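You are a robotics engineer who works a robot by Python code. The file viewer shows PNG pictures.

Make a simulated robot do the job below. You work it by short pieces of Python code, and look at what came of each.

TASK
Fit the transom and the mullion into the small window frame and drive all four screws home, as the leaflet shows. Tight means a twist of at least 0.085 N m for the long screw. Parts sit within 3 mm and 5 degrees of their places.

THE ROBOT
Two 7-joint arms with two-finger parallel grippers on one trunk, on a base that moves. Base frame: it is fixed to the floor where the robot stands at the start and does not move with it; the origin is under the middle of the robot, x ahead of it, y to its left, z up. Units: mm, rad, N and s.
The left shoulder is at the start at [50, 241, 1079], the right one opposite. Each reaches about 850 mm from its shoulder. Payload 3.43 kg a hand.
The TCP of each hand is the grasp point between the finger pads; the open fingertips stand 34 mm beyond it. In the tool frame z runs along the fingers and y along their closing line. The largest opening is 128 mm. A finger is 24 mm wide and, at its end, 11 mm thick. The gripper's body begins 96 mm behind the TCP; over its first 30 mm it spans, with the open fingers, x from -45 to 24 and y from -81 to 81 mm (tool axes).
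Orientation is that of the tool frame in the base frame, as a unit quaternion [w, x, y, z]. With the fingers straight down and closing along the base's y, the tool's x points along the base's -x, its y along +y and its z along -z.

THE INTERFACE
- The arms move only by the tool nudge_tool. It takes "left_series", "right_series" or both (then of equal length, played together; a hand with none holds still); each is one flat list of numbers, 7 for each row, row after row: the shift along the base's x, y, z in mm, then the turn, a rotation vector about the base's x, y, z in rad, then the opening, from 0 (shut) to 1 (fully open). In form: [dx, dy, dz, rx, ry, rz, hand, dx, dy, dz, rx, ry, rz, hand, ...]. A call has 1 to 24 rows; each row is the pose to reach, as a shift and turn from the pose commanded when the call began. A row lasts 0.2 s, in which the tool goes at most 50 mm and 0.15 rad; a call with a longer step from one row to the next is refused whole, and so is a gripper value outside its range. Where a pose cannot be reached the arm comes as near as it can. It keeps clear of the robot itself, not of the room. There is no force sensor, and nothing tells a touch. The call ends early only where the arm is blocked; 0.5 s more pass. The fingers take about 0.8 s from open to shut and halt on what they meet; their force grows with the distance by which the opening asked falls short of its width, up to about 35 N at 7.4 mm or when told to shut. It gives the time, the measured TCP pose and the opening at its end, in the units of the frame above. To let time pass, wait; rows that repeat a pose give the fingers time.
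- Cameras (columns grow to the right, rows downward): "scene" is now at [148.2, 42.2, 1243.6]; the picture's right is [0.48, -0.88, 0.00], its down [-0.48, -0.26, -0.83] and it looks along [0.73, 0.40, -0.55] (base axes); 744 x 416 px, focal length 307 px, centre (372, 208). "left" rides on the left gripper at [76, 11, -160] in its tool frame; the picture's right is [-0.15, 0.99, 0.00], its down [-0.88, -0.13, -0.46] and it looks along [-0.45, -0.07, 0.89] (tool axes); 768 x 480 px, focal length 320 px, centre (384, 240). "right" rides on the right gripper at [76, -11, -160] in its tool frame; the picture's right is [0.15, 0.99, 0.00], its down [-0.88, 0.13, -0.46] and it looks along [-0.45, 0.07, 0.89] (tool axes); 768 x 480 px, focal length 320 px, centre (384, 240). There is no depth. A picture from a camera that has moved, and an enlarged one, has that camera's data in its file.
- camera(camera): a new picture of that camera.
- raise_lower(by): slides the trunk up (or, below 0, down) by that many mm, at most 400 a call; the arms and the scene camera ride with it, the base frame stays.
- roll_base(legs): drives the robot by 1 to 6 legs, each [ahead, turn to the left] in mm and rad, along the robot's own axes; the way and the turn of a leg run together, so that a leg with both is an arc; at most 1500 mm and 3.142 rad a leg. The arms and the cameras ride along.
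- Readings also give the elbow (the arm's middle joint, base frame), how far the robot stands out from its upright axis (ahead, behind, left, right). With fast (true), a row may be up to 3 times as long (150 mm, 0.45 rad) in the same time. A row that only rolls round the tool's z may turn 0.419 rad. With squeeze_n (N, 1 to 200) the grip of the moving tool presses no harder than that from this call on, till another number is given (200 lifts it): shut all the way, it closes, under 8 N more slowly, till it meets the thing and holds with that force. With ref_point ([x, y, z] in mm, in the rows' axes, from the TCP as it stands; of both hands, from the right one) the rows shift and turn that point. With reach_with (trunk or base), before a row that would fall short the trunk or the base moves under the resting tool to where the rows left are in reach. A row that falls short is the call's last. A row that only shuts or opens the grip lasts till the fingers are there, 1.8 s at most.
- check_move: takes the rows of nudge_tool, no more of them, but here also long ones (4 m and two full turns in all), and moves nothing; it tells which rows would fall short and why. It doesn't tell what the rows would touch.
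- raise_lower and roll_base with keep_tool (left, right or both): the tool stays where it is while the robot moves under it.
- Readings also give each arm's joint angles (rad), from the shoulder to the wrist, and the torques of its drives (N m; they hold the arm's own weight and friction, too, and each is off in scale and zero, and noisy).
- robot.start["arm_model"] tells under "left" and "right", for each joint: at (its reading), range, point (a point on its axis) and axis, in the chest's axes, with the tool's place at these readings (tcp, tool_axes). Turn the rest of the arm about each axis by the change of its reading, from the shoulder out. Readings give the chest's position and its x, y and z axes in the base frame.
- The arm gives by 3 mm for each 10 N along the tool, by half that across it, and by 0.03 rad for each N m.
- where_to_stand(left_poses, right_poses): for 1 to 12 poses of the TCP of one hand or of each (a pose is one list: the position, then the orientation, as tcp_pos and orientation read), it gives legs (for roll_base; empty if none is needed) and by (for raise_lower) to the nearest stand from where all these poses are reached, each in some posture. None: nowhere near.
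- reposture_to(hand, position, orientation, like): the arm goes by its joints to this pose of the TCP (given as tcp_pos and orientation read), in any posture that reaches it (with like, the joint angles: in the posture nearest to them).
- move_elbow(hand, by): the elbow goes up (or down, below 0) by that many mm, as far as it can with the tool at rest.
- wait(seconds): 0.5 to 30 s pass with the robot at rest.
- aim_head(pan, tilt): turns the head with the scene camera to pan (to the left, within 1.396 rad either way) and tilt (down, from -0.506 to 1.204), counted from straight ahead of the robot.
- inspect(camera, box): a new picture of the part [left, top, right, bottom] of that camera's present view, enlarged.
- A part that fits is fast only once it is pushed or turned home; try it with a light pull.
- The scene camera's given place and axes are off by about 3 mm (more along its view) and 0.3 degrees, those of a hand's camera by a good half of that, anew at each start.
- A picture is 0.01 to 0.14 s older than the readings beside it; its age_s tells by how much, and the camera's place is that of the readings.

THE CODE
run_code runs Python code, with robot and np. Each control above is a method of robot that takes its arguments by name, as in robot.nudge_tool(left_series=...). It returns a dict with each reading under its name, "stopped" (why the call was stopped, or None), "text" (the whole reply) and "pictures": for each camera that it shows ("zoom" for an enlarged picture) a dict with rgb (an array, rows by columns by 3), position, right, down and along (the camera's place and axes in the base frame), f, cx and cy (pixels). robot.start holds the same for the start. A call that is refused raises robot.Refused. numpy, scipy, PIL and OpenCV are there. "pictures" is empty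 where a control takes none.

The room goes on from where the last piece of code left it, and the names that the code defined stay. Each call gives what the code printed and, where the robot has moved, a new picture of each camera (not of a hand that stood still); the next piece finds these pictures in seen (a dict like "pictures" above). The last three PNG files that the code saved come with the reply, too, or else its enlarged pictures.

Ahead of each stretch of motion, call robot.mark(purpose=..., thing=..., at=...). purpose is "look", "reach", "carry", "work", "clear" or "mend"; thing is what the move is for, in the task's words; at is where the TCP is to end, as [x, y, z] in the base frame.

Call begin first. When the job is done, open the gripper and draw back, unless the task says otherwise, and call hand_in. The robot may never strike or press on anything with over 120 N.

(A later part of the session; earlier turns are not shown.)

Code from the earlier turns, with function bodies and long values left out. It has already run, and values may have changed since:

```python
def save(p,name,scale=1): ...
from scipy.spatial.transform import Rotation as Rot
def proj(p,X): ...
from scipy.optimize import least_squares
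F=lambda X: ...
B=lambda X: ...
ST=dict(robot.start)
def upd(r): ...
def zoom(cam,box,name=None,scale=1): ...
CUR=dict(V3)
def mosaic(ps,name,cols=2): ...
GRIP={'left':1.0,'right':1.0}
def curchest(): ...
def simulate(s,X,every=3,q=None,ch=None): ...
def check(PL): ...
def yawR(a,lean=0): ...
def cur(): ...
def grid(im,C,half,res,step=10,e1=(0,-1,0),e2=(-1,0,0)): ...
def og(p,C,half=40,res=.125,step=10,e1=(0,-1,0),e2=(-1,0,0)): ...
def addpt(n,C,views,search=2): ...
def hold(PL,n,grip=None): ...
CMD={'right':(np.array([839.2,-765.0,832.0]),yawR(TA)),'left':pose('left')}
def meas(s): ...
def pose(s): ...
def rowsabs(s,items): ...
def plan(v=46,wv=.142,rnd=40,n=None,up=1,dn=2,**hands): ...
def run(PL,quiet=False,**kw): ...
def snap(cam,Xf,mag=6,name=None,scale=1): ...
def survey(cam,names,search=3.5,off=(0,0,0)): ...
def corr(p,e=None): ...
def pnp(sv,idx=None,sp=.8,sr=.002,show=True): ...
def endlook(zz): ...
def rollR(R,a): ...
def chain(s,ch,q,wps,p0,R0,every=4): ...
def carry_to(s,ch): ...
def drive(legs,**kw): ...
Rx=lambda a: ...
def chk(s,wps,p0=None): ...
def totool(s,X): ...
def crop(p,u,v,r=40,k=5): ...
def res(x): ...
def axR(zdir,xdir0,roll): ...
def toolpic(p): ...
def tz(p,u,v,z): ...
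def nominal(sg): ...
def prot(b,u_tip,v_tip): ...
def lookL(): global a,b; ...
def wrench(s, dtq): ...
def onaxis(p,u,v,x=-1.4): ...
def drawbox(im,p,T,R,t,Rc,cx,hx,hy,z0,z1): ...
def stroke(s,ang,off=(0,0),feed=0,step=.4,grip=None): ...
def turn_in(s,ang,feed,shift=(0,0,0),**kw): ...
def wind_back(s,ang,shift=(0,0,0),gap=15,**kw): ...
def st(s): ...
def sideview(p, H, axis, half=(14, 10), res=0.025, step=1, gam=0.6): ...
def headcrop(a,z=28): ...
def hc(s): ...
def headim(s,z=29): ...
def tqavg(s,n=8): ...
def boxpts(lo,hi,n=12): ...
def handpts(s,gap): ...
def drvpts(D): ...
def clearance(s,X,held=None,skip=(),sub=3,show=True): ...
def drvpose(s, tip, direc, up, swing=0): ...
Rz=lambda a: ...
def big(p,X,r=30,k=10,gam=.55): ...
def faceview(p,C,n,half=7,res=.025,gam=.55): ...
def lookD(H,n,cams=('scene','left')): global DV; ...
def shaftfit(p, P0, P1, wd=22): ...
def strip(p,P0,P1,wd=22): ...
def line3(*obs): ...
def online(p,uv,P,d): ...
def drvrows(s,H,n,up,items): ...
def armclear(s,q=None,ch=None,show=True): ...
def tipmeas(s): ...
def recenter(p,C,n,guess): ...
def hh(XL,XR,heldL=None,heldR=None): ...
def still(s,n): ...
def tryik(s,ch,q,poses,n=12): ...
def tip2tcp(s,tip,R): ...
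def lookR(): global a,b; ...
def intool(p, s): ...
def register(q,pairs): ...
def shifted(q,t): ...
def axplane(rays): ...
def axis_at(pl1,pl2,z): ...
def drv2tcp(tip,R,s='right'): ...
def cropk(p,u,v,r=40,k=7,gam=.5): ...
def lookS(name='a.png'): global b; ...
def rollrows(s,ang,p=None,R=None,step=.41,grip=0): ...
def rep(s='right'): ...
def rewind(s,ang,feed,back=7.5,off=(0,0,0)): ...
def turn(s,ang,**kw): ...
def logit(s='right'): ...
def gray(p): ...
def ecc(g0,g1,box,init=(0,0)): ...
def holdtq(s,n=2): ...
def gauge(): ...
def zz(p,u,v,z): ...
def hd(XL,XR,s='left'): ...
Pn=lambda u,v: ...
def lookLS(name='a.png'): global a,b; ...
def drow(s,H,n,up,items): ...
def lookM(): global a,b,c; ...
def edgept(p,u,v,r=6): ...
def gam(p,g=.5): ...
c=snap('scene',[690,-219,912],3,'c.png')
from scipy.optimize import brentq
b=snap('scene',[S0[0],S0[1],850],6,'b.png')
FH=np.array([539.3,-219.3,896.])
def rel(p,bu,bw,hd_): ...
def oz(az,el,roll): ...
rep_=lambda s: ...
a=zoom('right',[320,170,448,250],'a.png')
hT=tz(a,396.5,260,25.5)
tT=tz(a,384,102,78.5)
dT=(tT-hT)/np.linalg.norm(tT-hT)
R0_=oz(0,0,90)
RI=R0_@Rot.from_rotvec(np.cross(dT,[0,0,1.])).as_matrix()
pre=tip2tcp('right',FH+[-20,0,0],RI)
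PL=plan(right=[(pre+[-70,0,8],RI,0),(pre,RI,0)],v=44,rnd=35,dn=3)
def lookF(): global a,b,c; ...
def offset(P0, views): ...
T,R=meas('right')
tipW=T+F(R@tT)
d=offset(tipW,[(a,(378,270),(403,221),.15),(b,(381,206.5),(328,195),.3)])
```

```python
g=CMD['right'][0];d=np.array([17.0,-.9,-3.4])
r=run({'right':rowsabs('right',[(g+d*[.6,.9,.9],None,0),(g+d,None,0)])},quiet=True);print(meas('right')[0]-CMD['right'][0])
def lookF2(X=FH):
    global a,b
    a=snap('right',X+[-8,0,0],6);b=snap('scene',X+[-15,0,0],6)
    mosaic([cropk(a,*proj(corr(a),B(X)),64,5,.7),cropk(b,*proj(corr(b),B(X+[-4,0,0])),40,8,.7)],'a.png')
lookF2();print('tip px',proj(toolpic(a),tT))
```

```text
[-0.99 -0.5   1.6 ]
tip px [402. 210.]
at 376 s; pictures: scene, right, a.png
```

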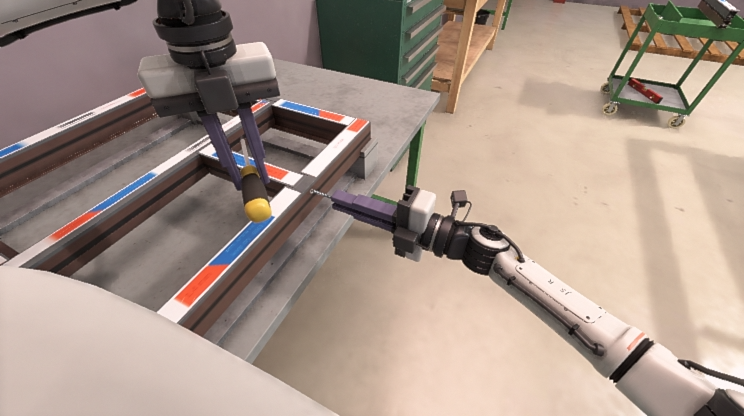

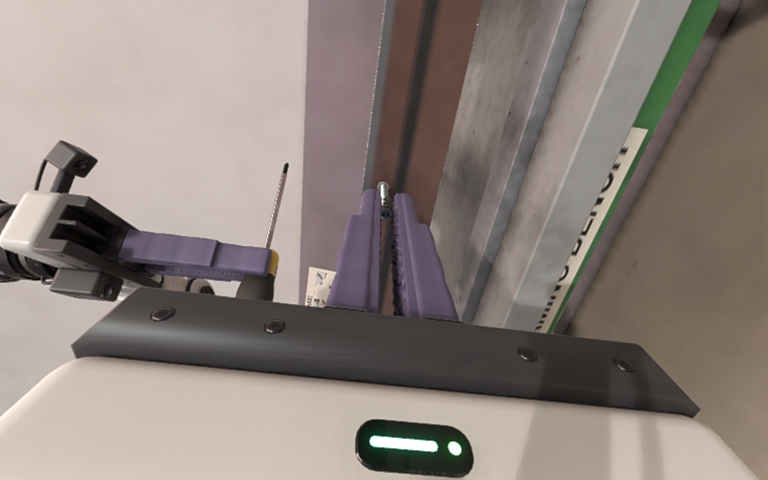

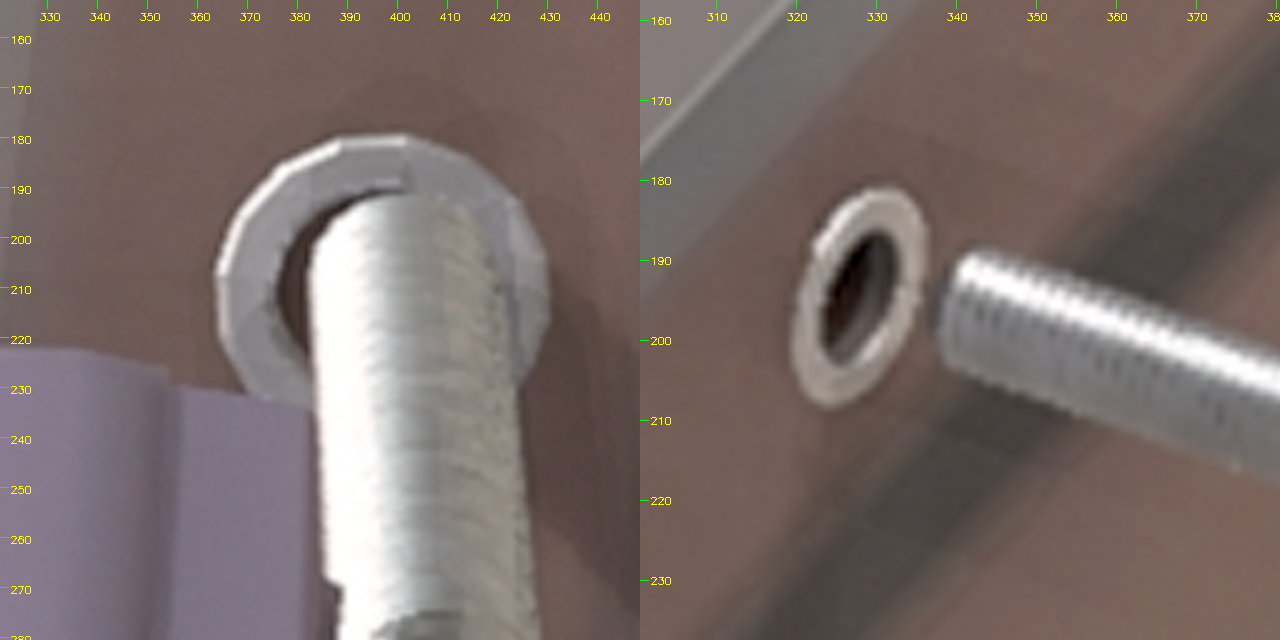

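```python
T,R=meas('right');tipW=T+F(R@tT)
d=offset(tipW,[(a,(401.5,209.5),(397.3,210.3),.15),(b,(342,196.5),(328,194.7),.3)])
```

```text
offset [4.16 1.51 0.25] res [-0.1 -0.1 -0.   0.2] sd [0.3  0.16 0.15]
at 376 s; pictures: none, as the robot has not moved
```

```python
g=CMD['right'][0];d=np.array([2.5,1.3,.25])
r=run({'right':rowsabs('right',[(g+d,None,0)])},quiet=True);print(meas('right')[0]-CMD['right'][0])
lookF2();print('tip px',proj(toolpic(a),tT))
```

```text
[-0.18 -0.05  0.65]
tip px [390. 228.]
at 376 s; pictures: scene, a.png
```

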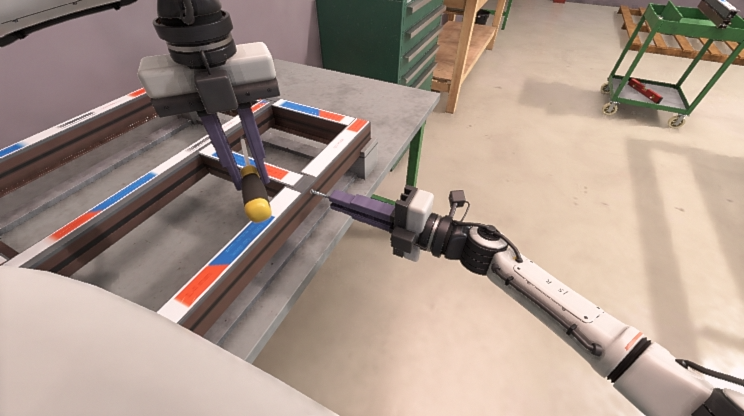

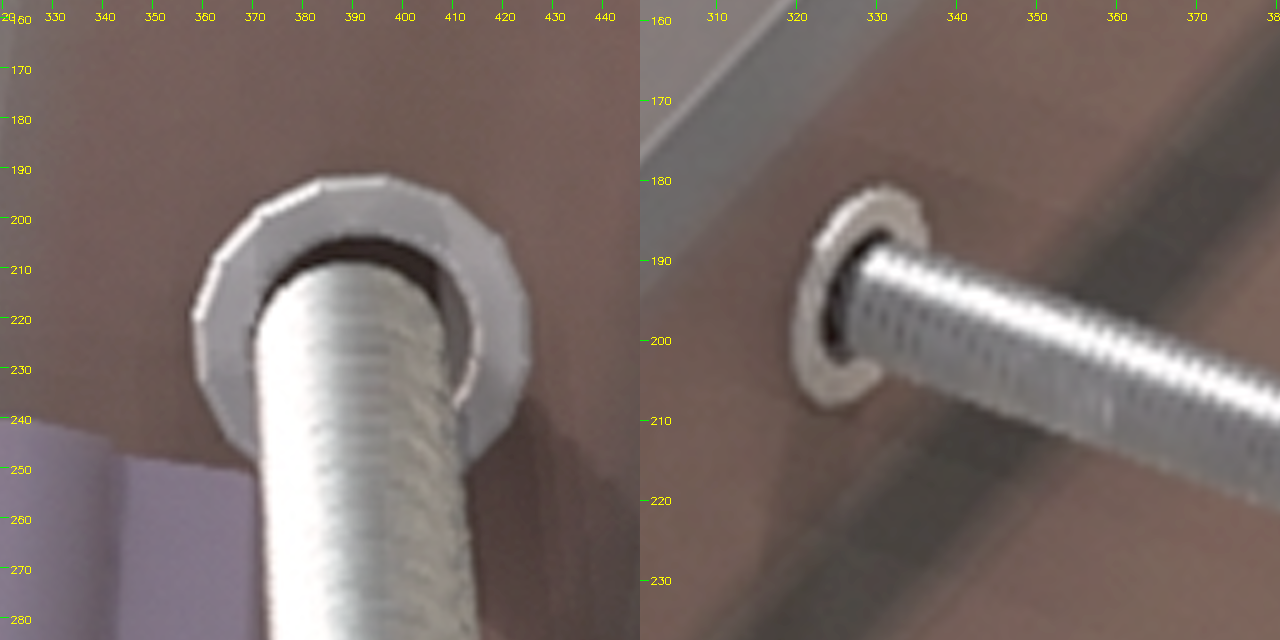

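```python
g=CMD['right'][0];tq0=np.array(ST['right_joint torques']);T0=meas('right')[0]
r=run({'right':rowsabs('right',[(g+[d,0,-.3],None,0) for d in(3,7,14)])},quiet=True)
w_=wrench('right',np.array(ST['right_joint torques'])-tq0);print(w_,meas('right')[0]-T0)
a=zoom('right',[320,170,448,250]);m=np.asarray(a['rgb'])
if meas('right')[0][0]-T0[0]>11.5 and abs(w_[0])<4:
    r=run({'right':rowsabs('right',[(g+[d,0,-.3],None,0) for d in(22,31,38,42.5)])},quiet=True)
    print(wrench('right',np.array(ST['right_joint torques'])-tq0),meas('right')[0]-T0)
a=zoom('right',[320,170,448,250]);mosaic([m,a],'a.png');b=snap('scene',FH+[-15,0,0],6,'b.png')
```

```text
[ 0.86 -0.02  0.07] [11.43  0.63  0.  ]
at 377 s; pictures: scene, right, a.png, b.png
```

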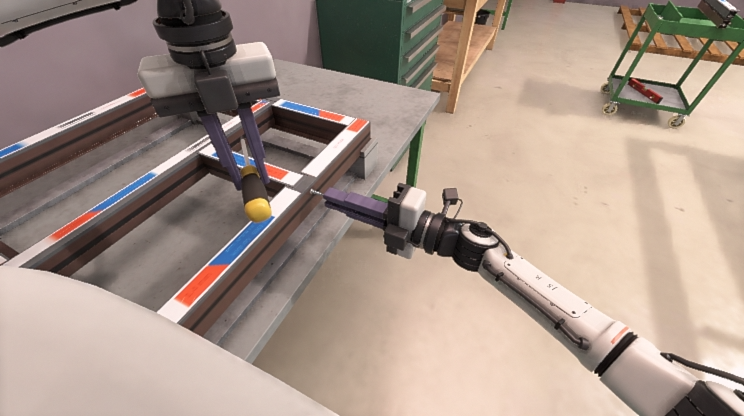

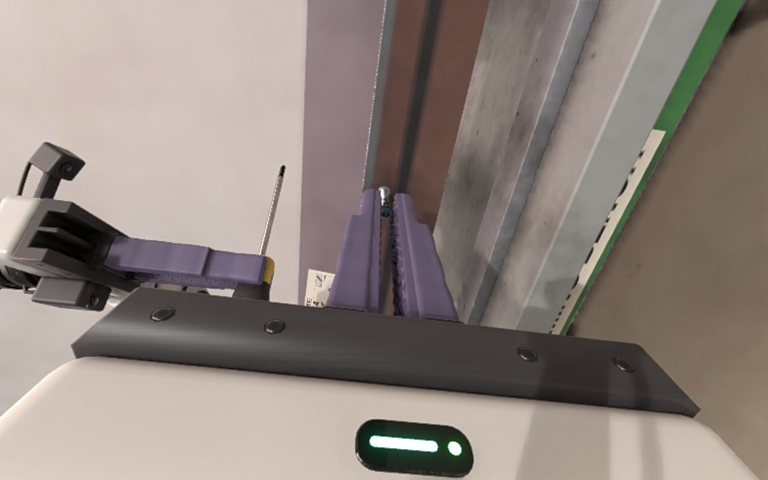

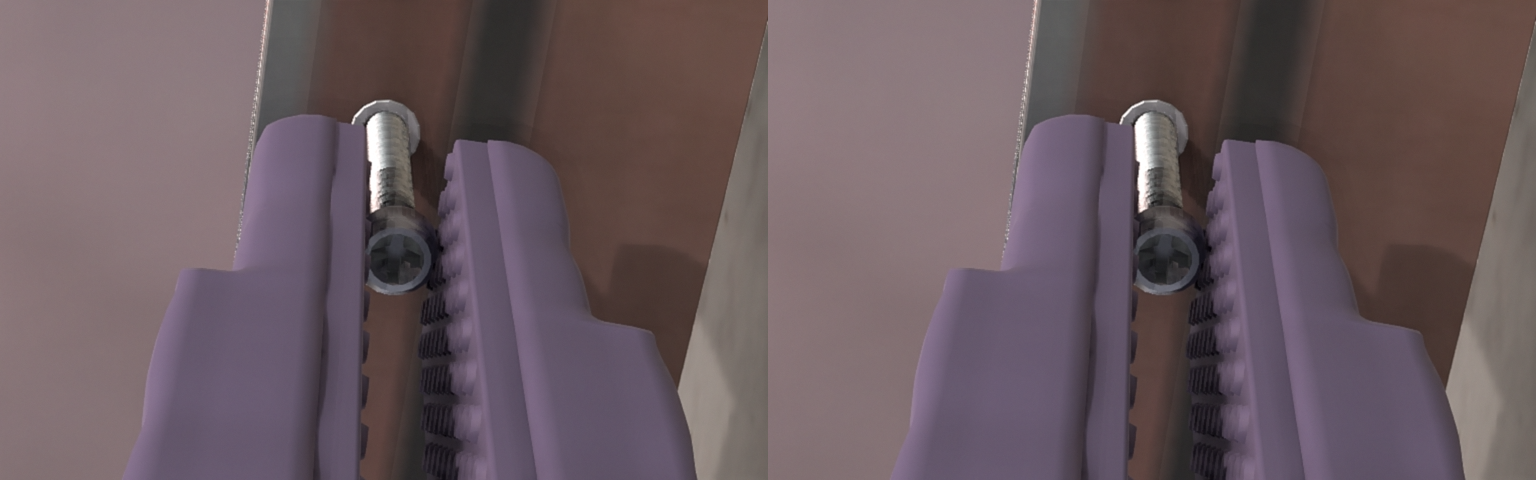

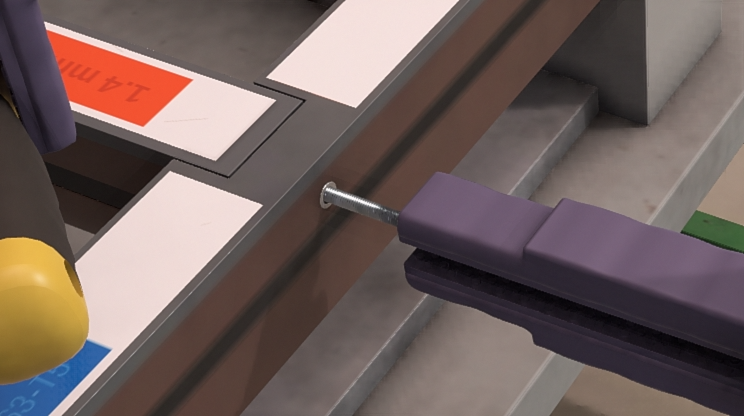

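```python
r=run({'right':rowsabs('right',[(g+[d,0,-.3],None,0) for d in(21,31,39,43.5)])},quiet=True)
print(wrench('right',np.array(ST['right_joint torques'])-tq0),meas('right')[0]-T0)
a=zoom('right',[320,170,448,250],'a.png');b=snap('scene',FH+[-15,0,0],6,'b.png');c=snap('left',FH+[10,0,10],4,'c.png')
```

```text
[ 1.95 -0.06 -1.09] [42.16  0.66  0.3 ]
at 379 s; pictures: scene, right, a.png, b.png, c.png
```

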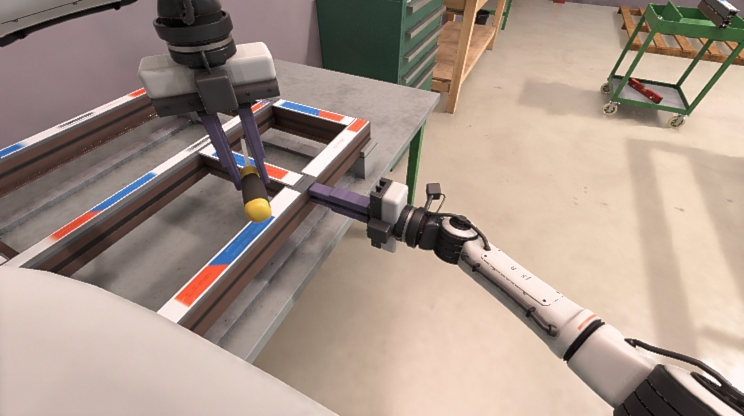

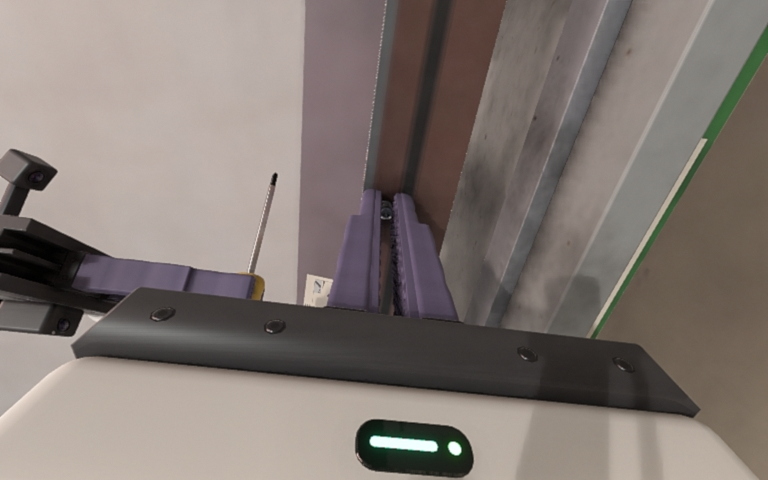

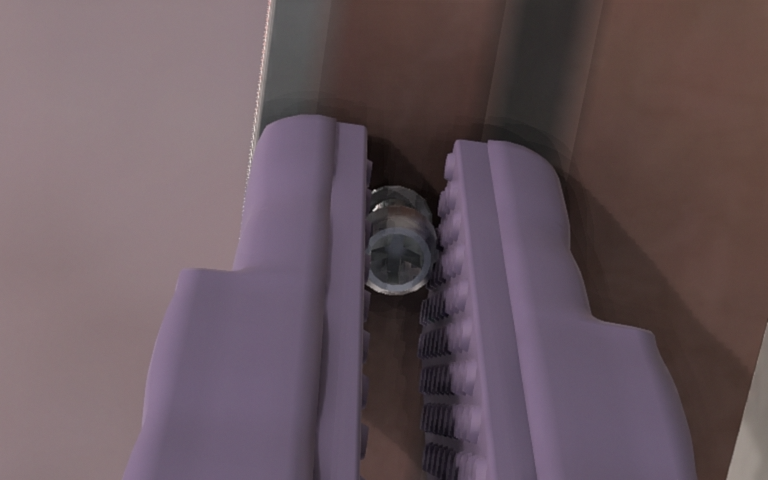

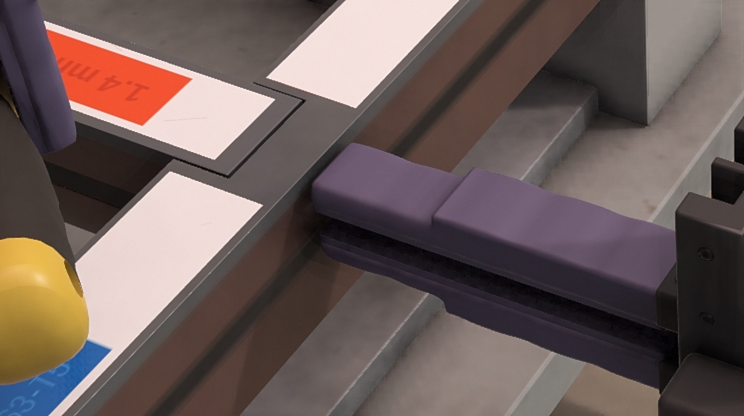

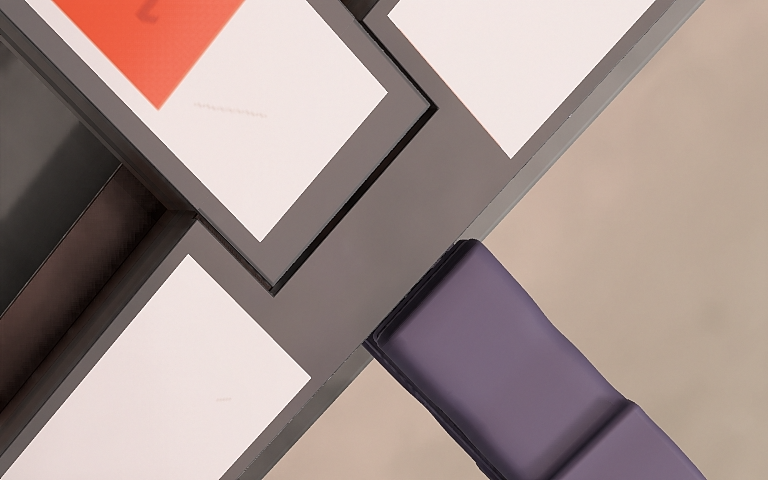

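```python
AXD=np.array([1.,0,0]);robot.mark(purpose='work',thing='front screw',at=B(FH-[33,0,0]).tolist())
def headpic(s='right',r=64,k=4):
    p=zoom(s,[320,170,448,250]);return cropk(p,397,240,r,k,.55),p
ims=[headpic()[0]]
g,R=CMD['right'];g=g+[1.2,0,0]
r=run({'right':rowsabs('right',[(g,R,0)]+rollrows('right',3.28,g,R))},quiet=True);rep_('right');print(meas('right')[0]-CMD['right'][0]);ims.append(headpic()[0])
mosaic(ims,'a.png');b=snap('scene',FH+[-15,0,0],6,'b.png')
```

```text
right [ 503.8 -219.3  894.5] [1.213, -0.103, -1.888, 0.934, 0.548, 0.588, 2.499] [  29.  -85. 1028.] 8.0
[-1.2  -0.25  1.15]
at 381 s; pictures: scene, right, a.png, b.png
```

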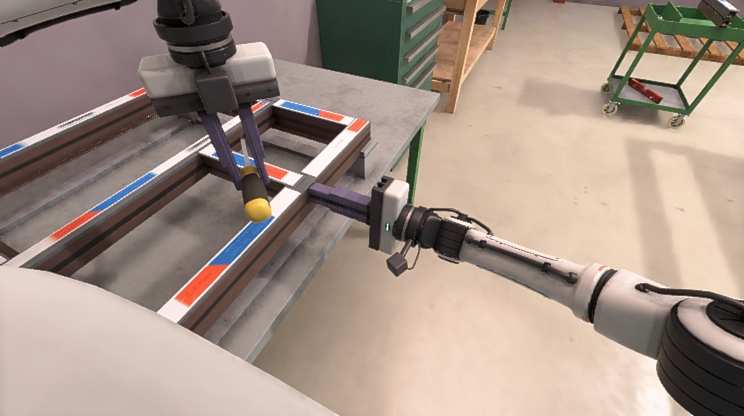

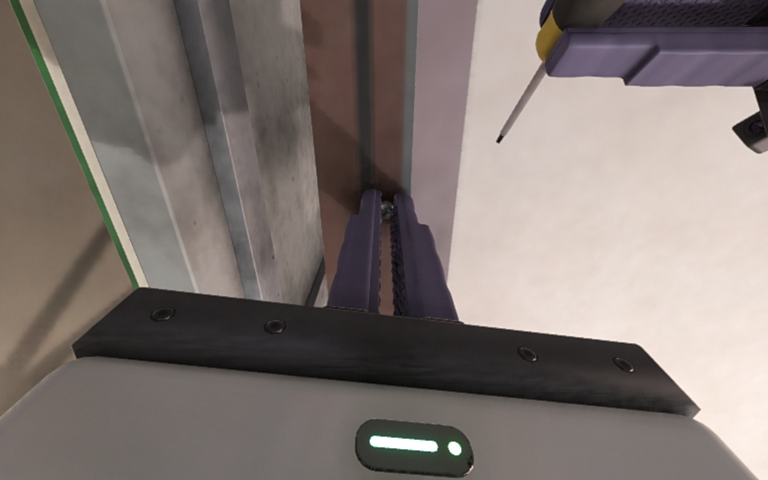

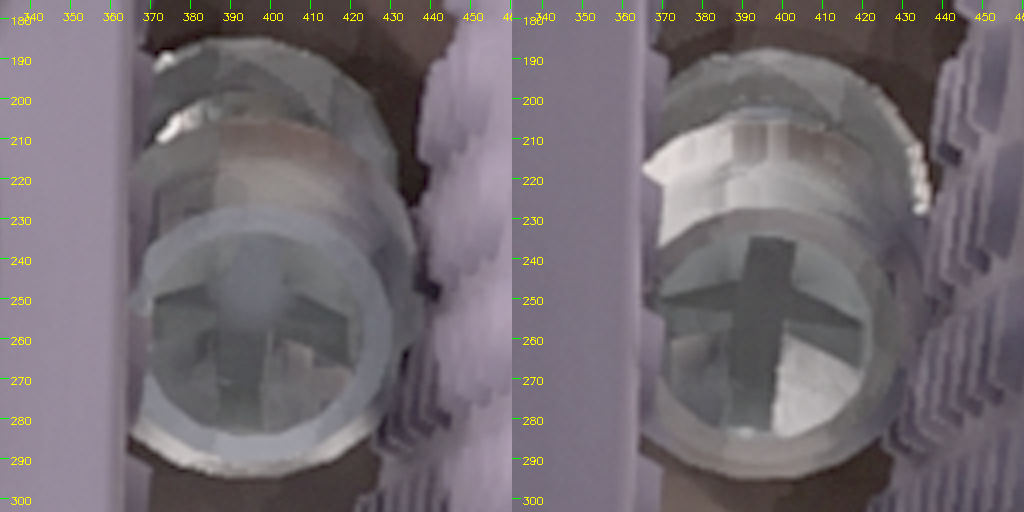

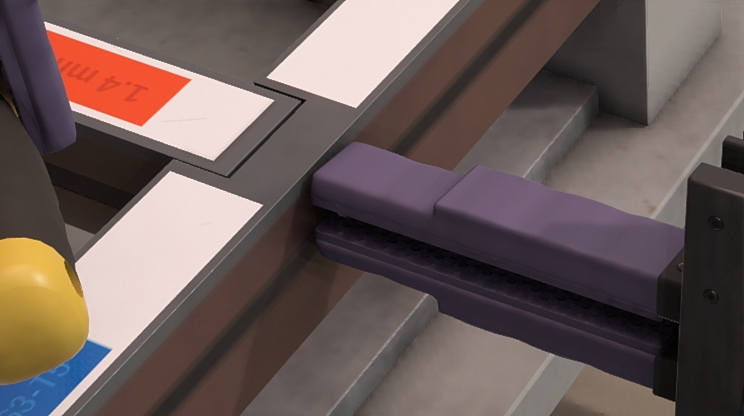

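```python
def ringz(p,vtop): return brentq(lambda z: proj(toolpic(p),np.array([4.37,-.7,z]))[1]-vtop,20,60)
def headz(p,vtop): return brentq(lambda z: proj(toolpic(p),np.array([4.6,-.7,z]))[1]-vtop,15,60)
p=headpic()[1];print('ring z',ringz(p,184.5),ringz(p,187.3),'head underside z',headz(p,205))
g,R=CMD['right'];Pax=g+F(R[:,2])*27.5;ROLL=np.pi/2+3.28
def RF_(roll): return rollR(oz(0,0,0),roll)
def fcycle(ang_back,ang_fwd,feed):
    global Pax,ROLL
    g,R=CMD['right'];Pax=Pax+[feed,0,0];pc=Pax-[27.5,0,0]
    it=[(g,R,16),(pc,RF_(ROLL),16)]+rollrows('right',-ang_back,pc,RF_(ROLL),grip=16);ROLL-=ang_back
    it+=[(pc,RF_(ROLL),0)]*2
    run({'right':rowsabs('right',it)},quiet=True);rep_('right');i0=headpic()[0]
    run({'right':rowsabs('right',rollrows('right',ang_fwd))},quiet=True);ROLL+=ang_fwd;rep_('right');print('   m-c',(meas('right')[0]-CMD['right'][0]).round(1),'j7 tq',ST['right_joint torques'][6])
    return [i0,headpic()[0]]
ims=fcycle(6.1,6.1,0.0);mosaic(ims,'a.png')
```

```text
ring z 35.72922108998782 34.856014986143556 head underside z 28.882189253160792
right [ 504.3 -218.4  894.6] [0.733, -0.188, -0.922, 0.913, -1.068, 0.744, -2.876] [ 53. -12. 925.] 7.9
right [ 504.9 -218.9  895.1] [1.197, -0.11, -1.888, 0.916, 0.578, 0.607, 2.461] [  34.  -83. 1024.] 7.9
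   m-c [-0.1  0.1  2.4] j7 tq -0.06
at 389 s; pictures: scene, a.png
```

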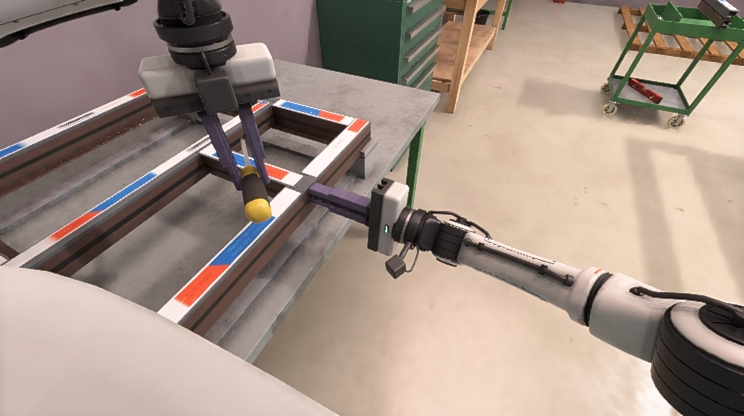

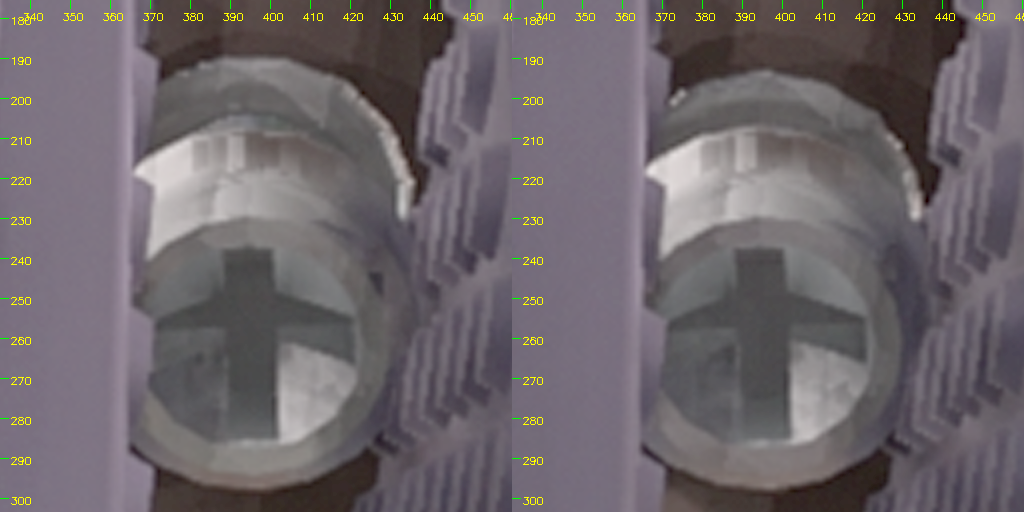

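```python
ims=[]
for k in range(3): ims+=fcycle(6.0,6.05,0.0 if k<2 else 0.2)
mosaic(ims,'a.png')
```

```text
right [ 503.6 -218.6  893.8] [0.73, -0.185, -0.922, 0.922, -1.072, 0.738, -2.775] [ 52.  -8. 924.] 7.9
right [ 505.4 -219.6  894.3] [1.204, -0.11, -1.89, 0.918, 0.572, 0.607, 2.519] [  32.  -83. 1025.] 7.9
   m-c [ 0.4 -0.5  1.6] j7 tq -0.05
right [ 503.6 -217.9  893.8] [0.738, -0.182, -0.942, 0.913, -1.035, 0.733, -2.738] [ 53. -11. 922.] 7.9
right [ 504.6 -218.6  893.6] [1.201, -0.11, -1.888, 0.918, 0.571, 0.609, 2.567] [  32.  -83. 1025.] 7.9
   m-c [-0.4  0.4  0.9] j7 tq -0.02
right [ 504.5 -219.4  894.1] [0.731, -0.192, -0.916, 0.904, -1.065, 0.75, -2.686] [ 57.  -9. 924.] 7.9
right [ 505.6 -218.1  895. ] [1.204, -0.112, -1.892, 0.92, 0.578, 0.607, 2.62] [  32.  -85. 1022.] 7.9
   m-c [0.4 1.  2.3] j7 tq -0.06
at 415 s; pictures: scene, right, a.png
```

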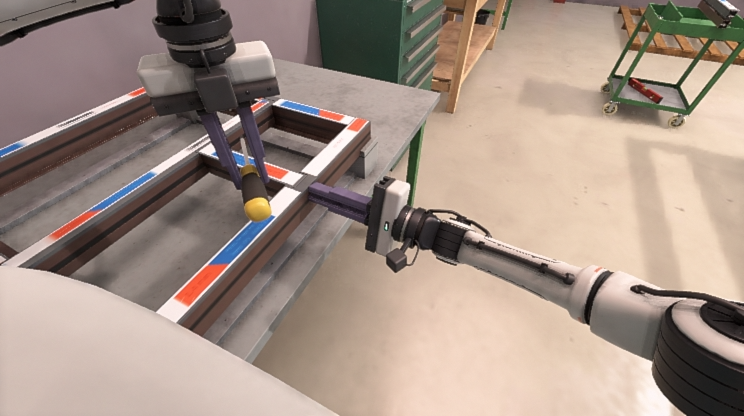

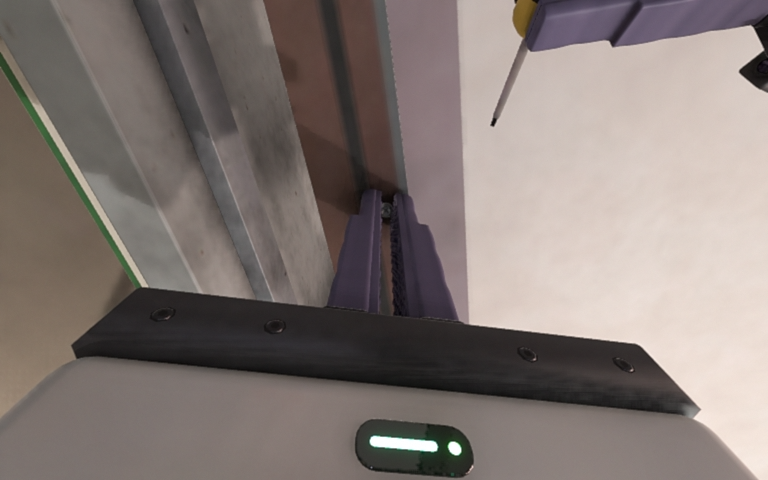

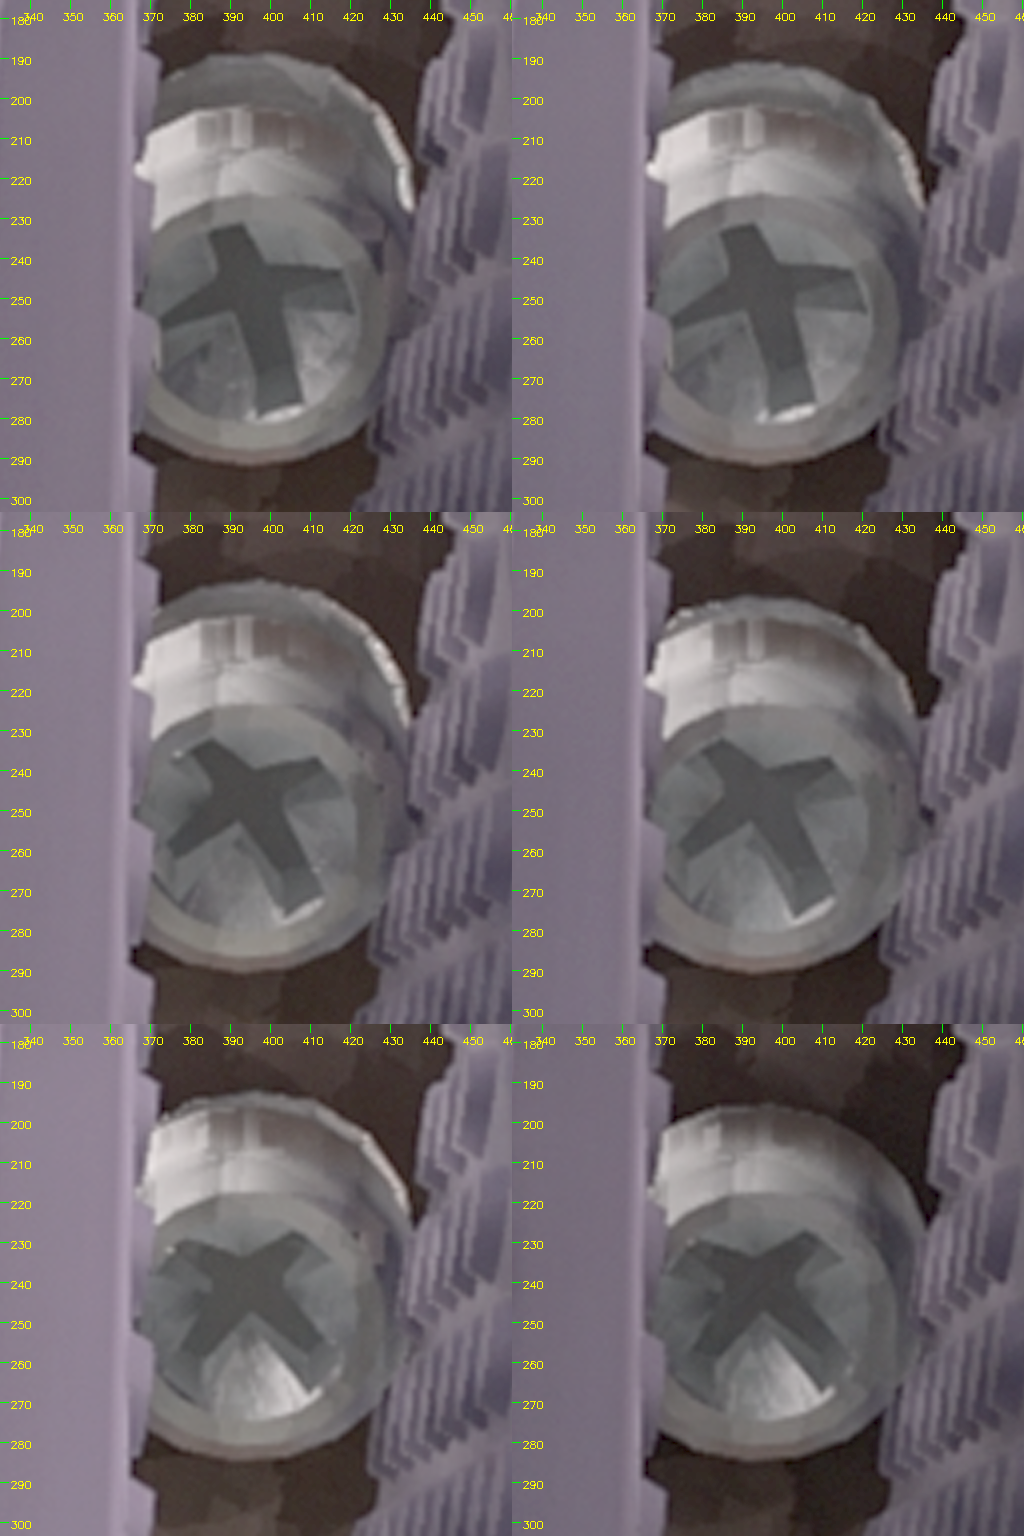

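```python
print(ROLL)
g,R=CMD['right'];Pax=Pax+[0.2,0,0];pc=Pax-[27.5,0,0];back=ROLL+1.1
it=[(g,R,16),(pc,RF_(ROLL),16)]+rollrows('right',-back,pc,RF_(ROLL),grip=16);ROLL-=back
it+=[(pc,RF_(ROLL),0)]*2
run({'right':rowsabs('right',it)},quiet=True);rep_('right');ims=[headpic()[0]]
for k in range(3):
    run({'right':rowsabs('right',rollrows('right',.89,step=.3))},quiet=True);ROLL+=.89;print(ROLL,ST['right_joint torques'][6],ST['right_finger_gap']);ims.append(headpic()[0])
mosaic(ims,'a.png')
```

```text
5.000796326794895
right [ 505.1 -218.   894.7] [0.737, -0.19, -0.929, 0.904, -1.045, 0.742, -2.744] [ 53.  -9. 925.] 7.7
-0.21000000000000052 -0.06 7.7
0.6799999999999995 -0.18 7.7
1.5699999999999994 -0.1 7.7
at 423 s; pictures: scene, right, a.png
```

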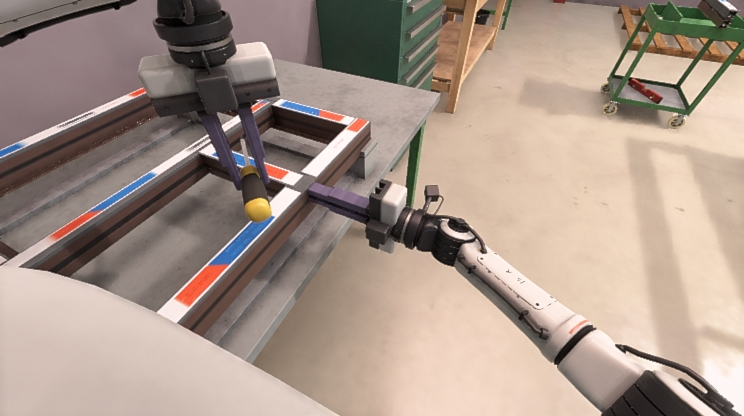

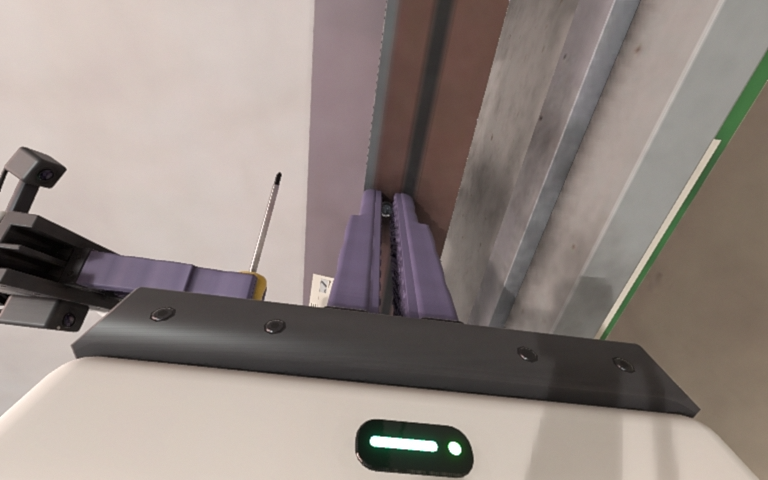

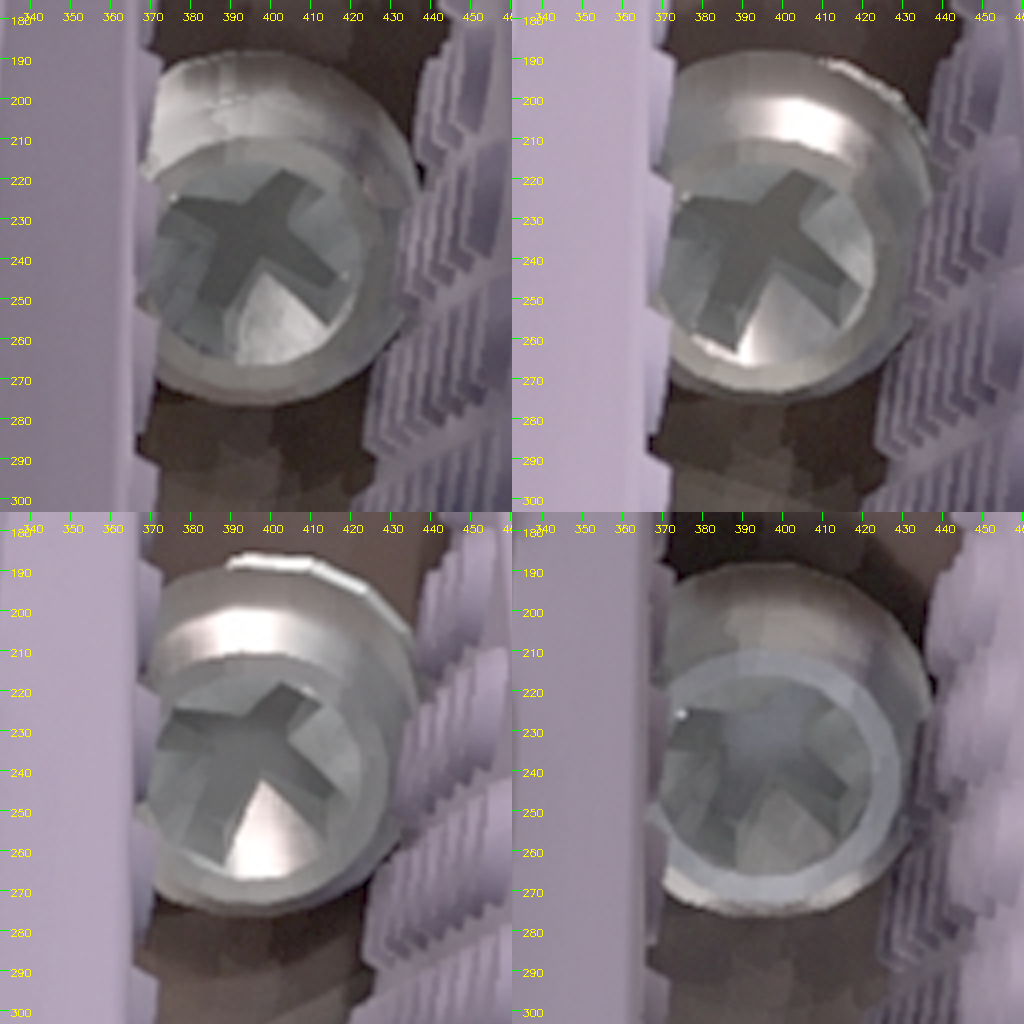

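```python
ims=[]
for k in range(2):
    run({'right':rowsabs('right',rollrows('right',np.pi/4,step=.3))},quiet=True);ROLL+=np.pi/4;print(ROLL,ST['right_joint torques'][6],ST['right_finger_gap']);ims.append(headpic()[0])
mosaic(ims,'a.png');b=snap('scene',FH+[-5,0,0],6,'b.png')
```

```text
2.3553981633974477 -0.11 7.7
3.140796326794896 -0.04 7.4
at 425 s; pictures: scene, right, a.png, b.png
```

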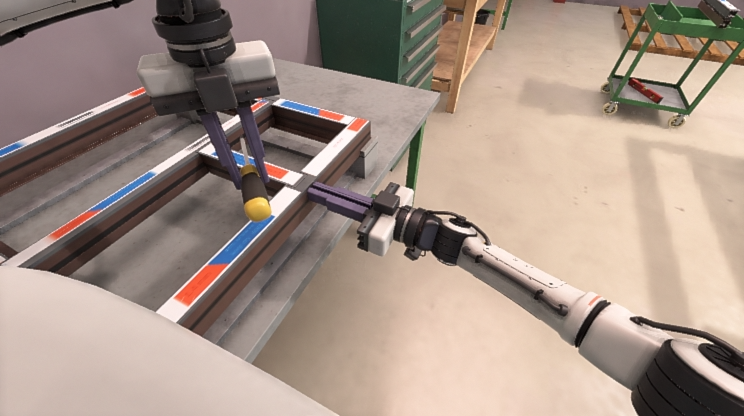

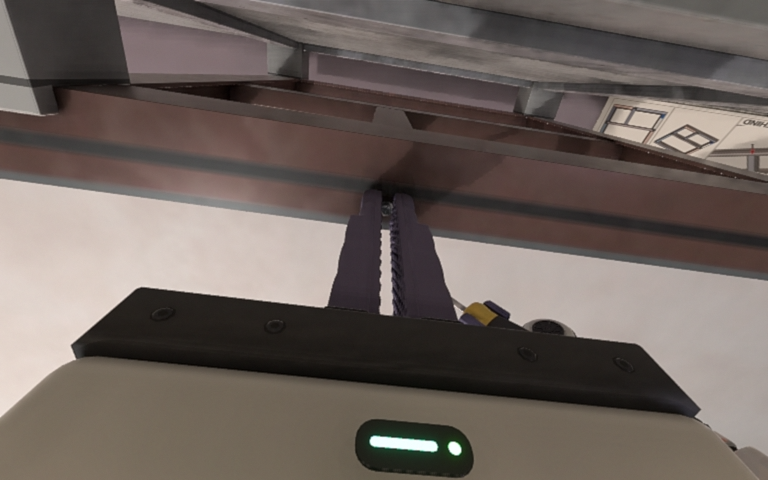

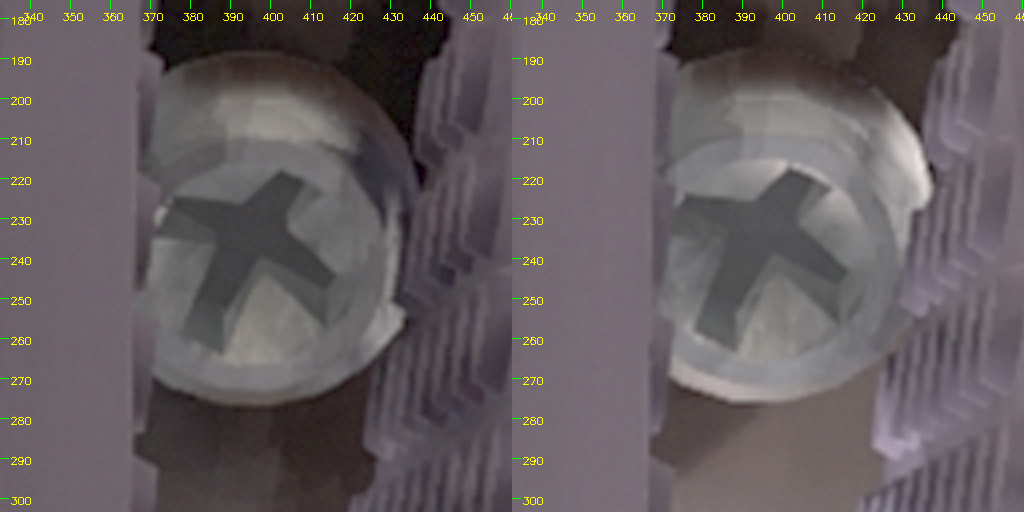

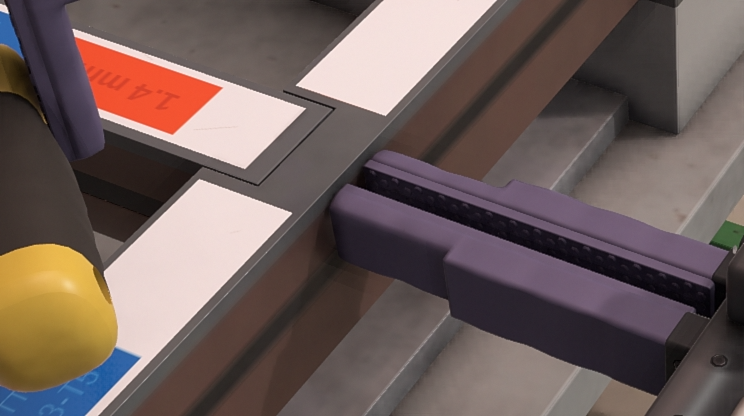

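```python
ims=[]
for k in range(2):
    run({'right':rowsabs('right',rollrows('right',np.pi/4,step=.3))},quiet=True);ROLL+=np.pi/4;print(ROLL,ST['right_joint torques'][6],ST['right_finger_gap']);ims.append(headpic()[0])
mosaic(ims,'a.png');c=snap('left',FH+[20,0,15],5,'c.png');rep_('right')
```

```text
3.9261944901923442 0.06 7.5
4.7115926535897925 -0.03 7.4
right [ 504.4 -218.5  894. ] [1.18, -0.103, -1.84, 0.916, 0.485, 0.6, 2.368] [  31.  -83. 1014.] 7.4
at 427 s; pictures: scene, right, a.png, c.png
```

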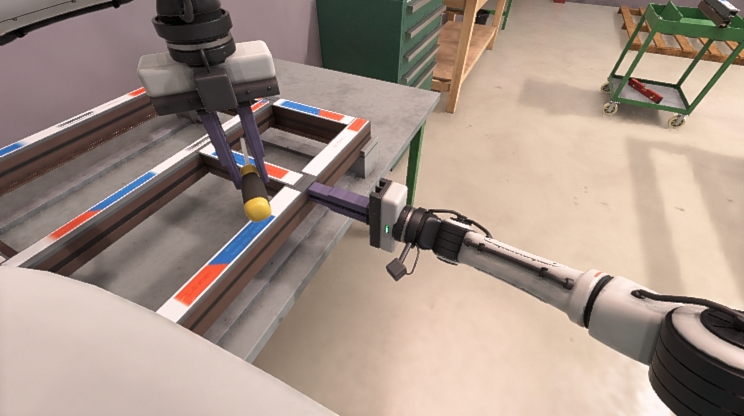

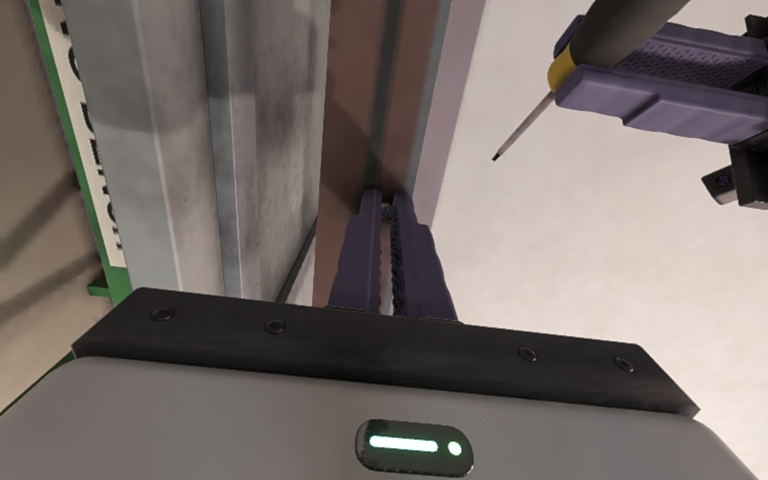

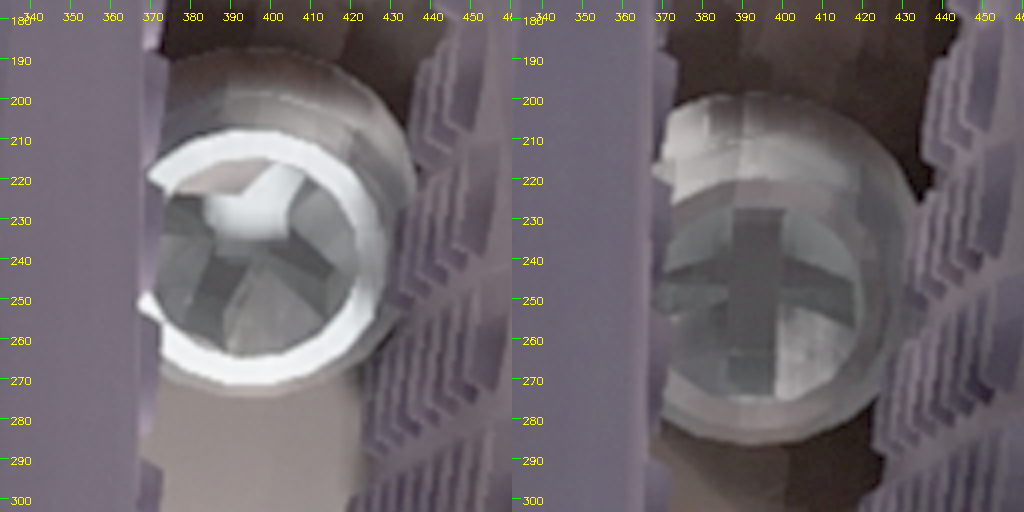

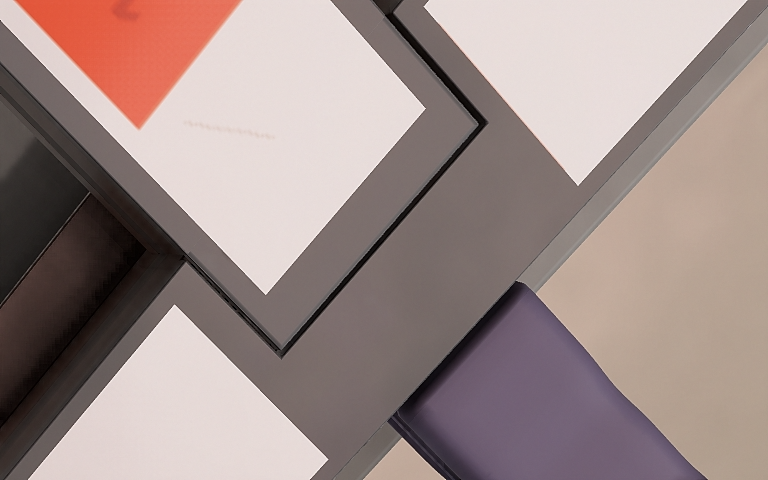

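```python
b0=zoom('left',[300,0,460,100]);b1_=zoom('left',[320,170,448,250]);mosaic([b0,b1_],'a.png')
g,R=CMD['right'];gb=g+[-24,0,0]
LH=np.array([535,-219,1021.5]);RLH=yawR(-0.02)
grip=LH+[120.7-171,0,-21.7-3];RG=RF_(np.pi/2)
robot.mark(purpose='reach',thing='screwdriver',at=B(grip).tolist())
X0=rowsabs('right',[(g,R,18),(g+[-9,0,0],R,22),(gb,R,30)]+rollrows('right',np.pi/2-ROLL,gb,R,grip=30))
old=CMD['right'],GRIP['right'];CMD['right']=(gb,RG);GRIP['right']=30/128
PR=plan(right=[(grip+[-92,0,-22],RG,46),(grip+[-72,0,0],RG,48)],v=32,rnd=15,up=0,dn=2)['right'];CMD['right'],GRIP['right']=old
PLl=plan(left=[(LH,RLH,0)],n=8)['left']
XR=np.vstack([X0,PR]);XL=np.vstack([still('left',3),PLl]);XL=np.vstack([XL]+[XL[-1]]*(len(XR)-len(XL)));PL={'left':XL,'right':XR}
print(len(XR));clearance('right',XR[1:]);hh(XL,XR);hd(XL,XR);simulate('right',XR,every=5);simulate('left',XL,every=11);check(PL)
```

```text
17
right clearance {('hand', 'front'): (5.6, 0), ('hand', 'frontlip'): (13.8, 0)}
hand-hand (59.4, 11)
driver-other hand (1.4, 13)
4 [ 481. -219.  893.] [ 1.11 -0.01 -1.7   1.    0.24  0.57  1.69] 0.0 elb [  3. -76. 999.]
9 [ 481. -219.  893.] [ 0.92 -0.02 -1.35  1.   -0.4   0.58  0.08] 0.0 elb [  5. -50. 956.]
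14 [ 398. -219.  973.] [ 1.02  0.3  -1.32  1.43 -0.5   0.5  -0.02] 0.0 elb [-93. -61. 986.]
16 [ 413. -219.  997.] [ 1.08  0.28 -1.35  1.44 -0.5   0.46  0.03] 0.0 elb [ -85.  -71. 1001.]
10 [ 535. -219. 1022.] [ 2.06  0.95 -1.86  1.65 -1.29  1.66  2.22] 0.0 elb [ 704.   28. 1225.]
16 [ 535. -219. 1022.] [ 2.06  0.95 -1.86  1.65 -1.29  1.66  2.22] 0.0 elb [ 704.   28. 1225.]
every row is in reach
at 427 s; pictures: scene, a.png
```

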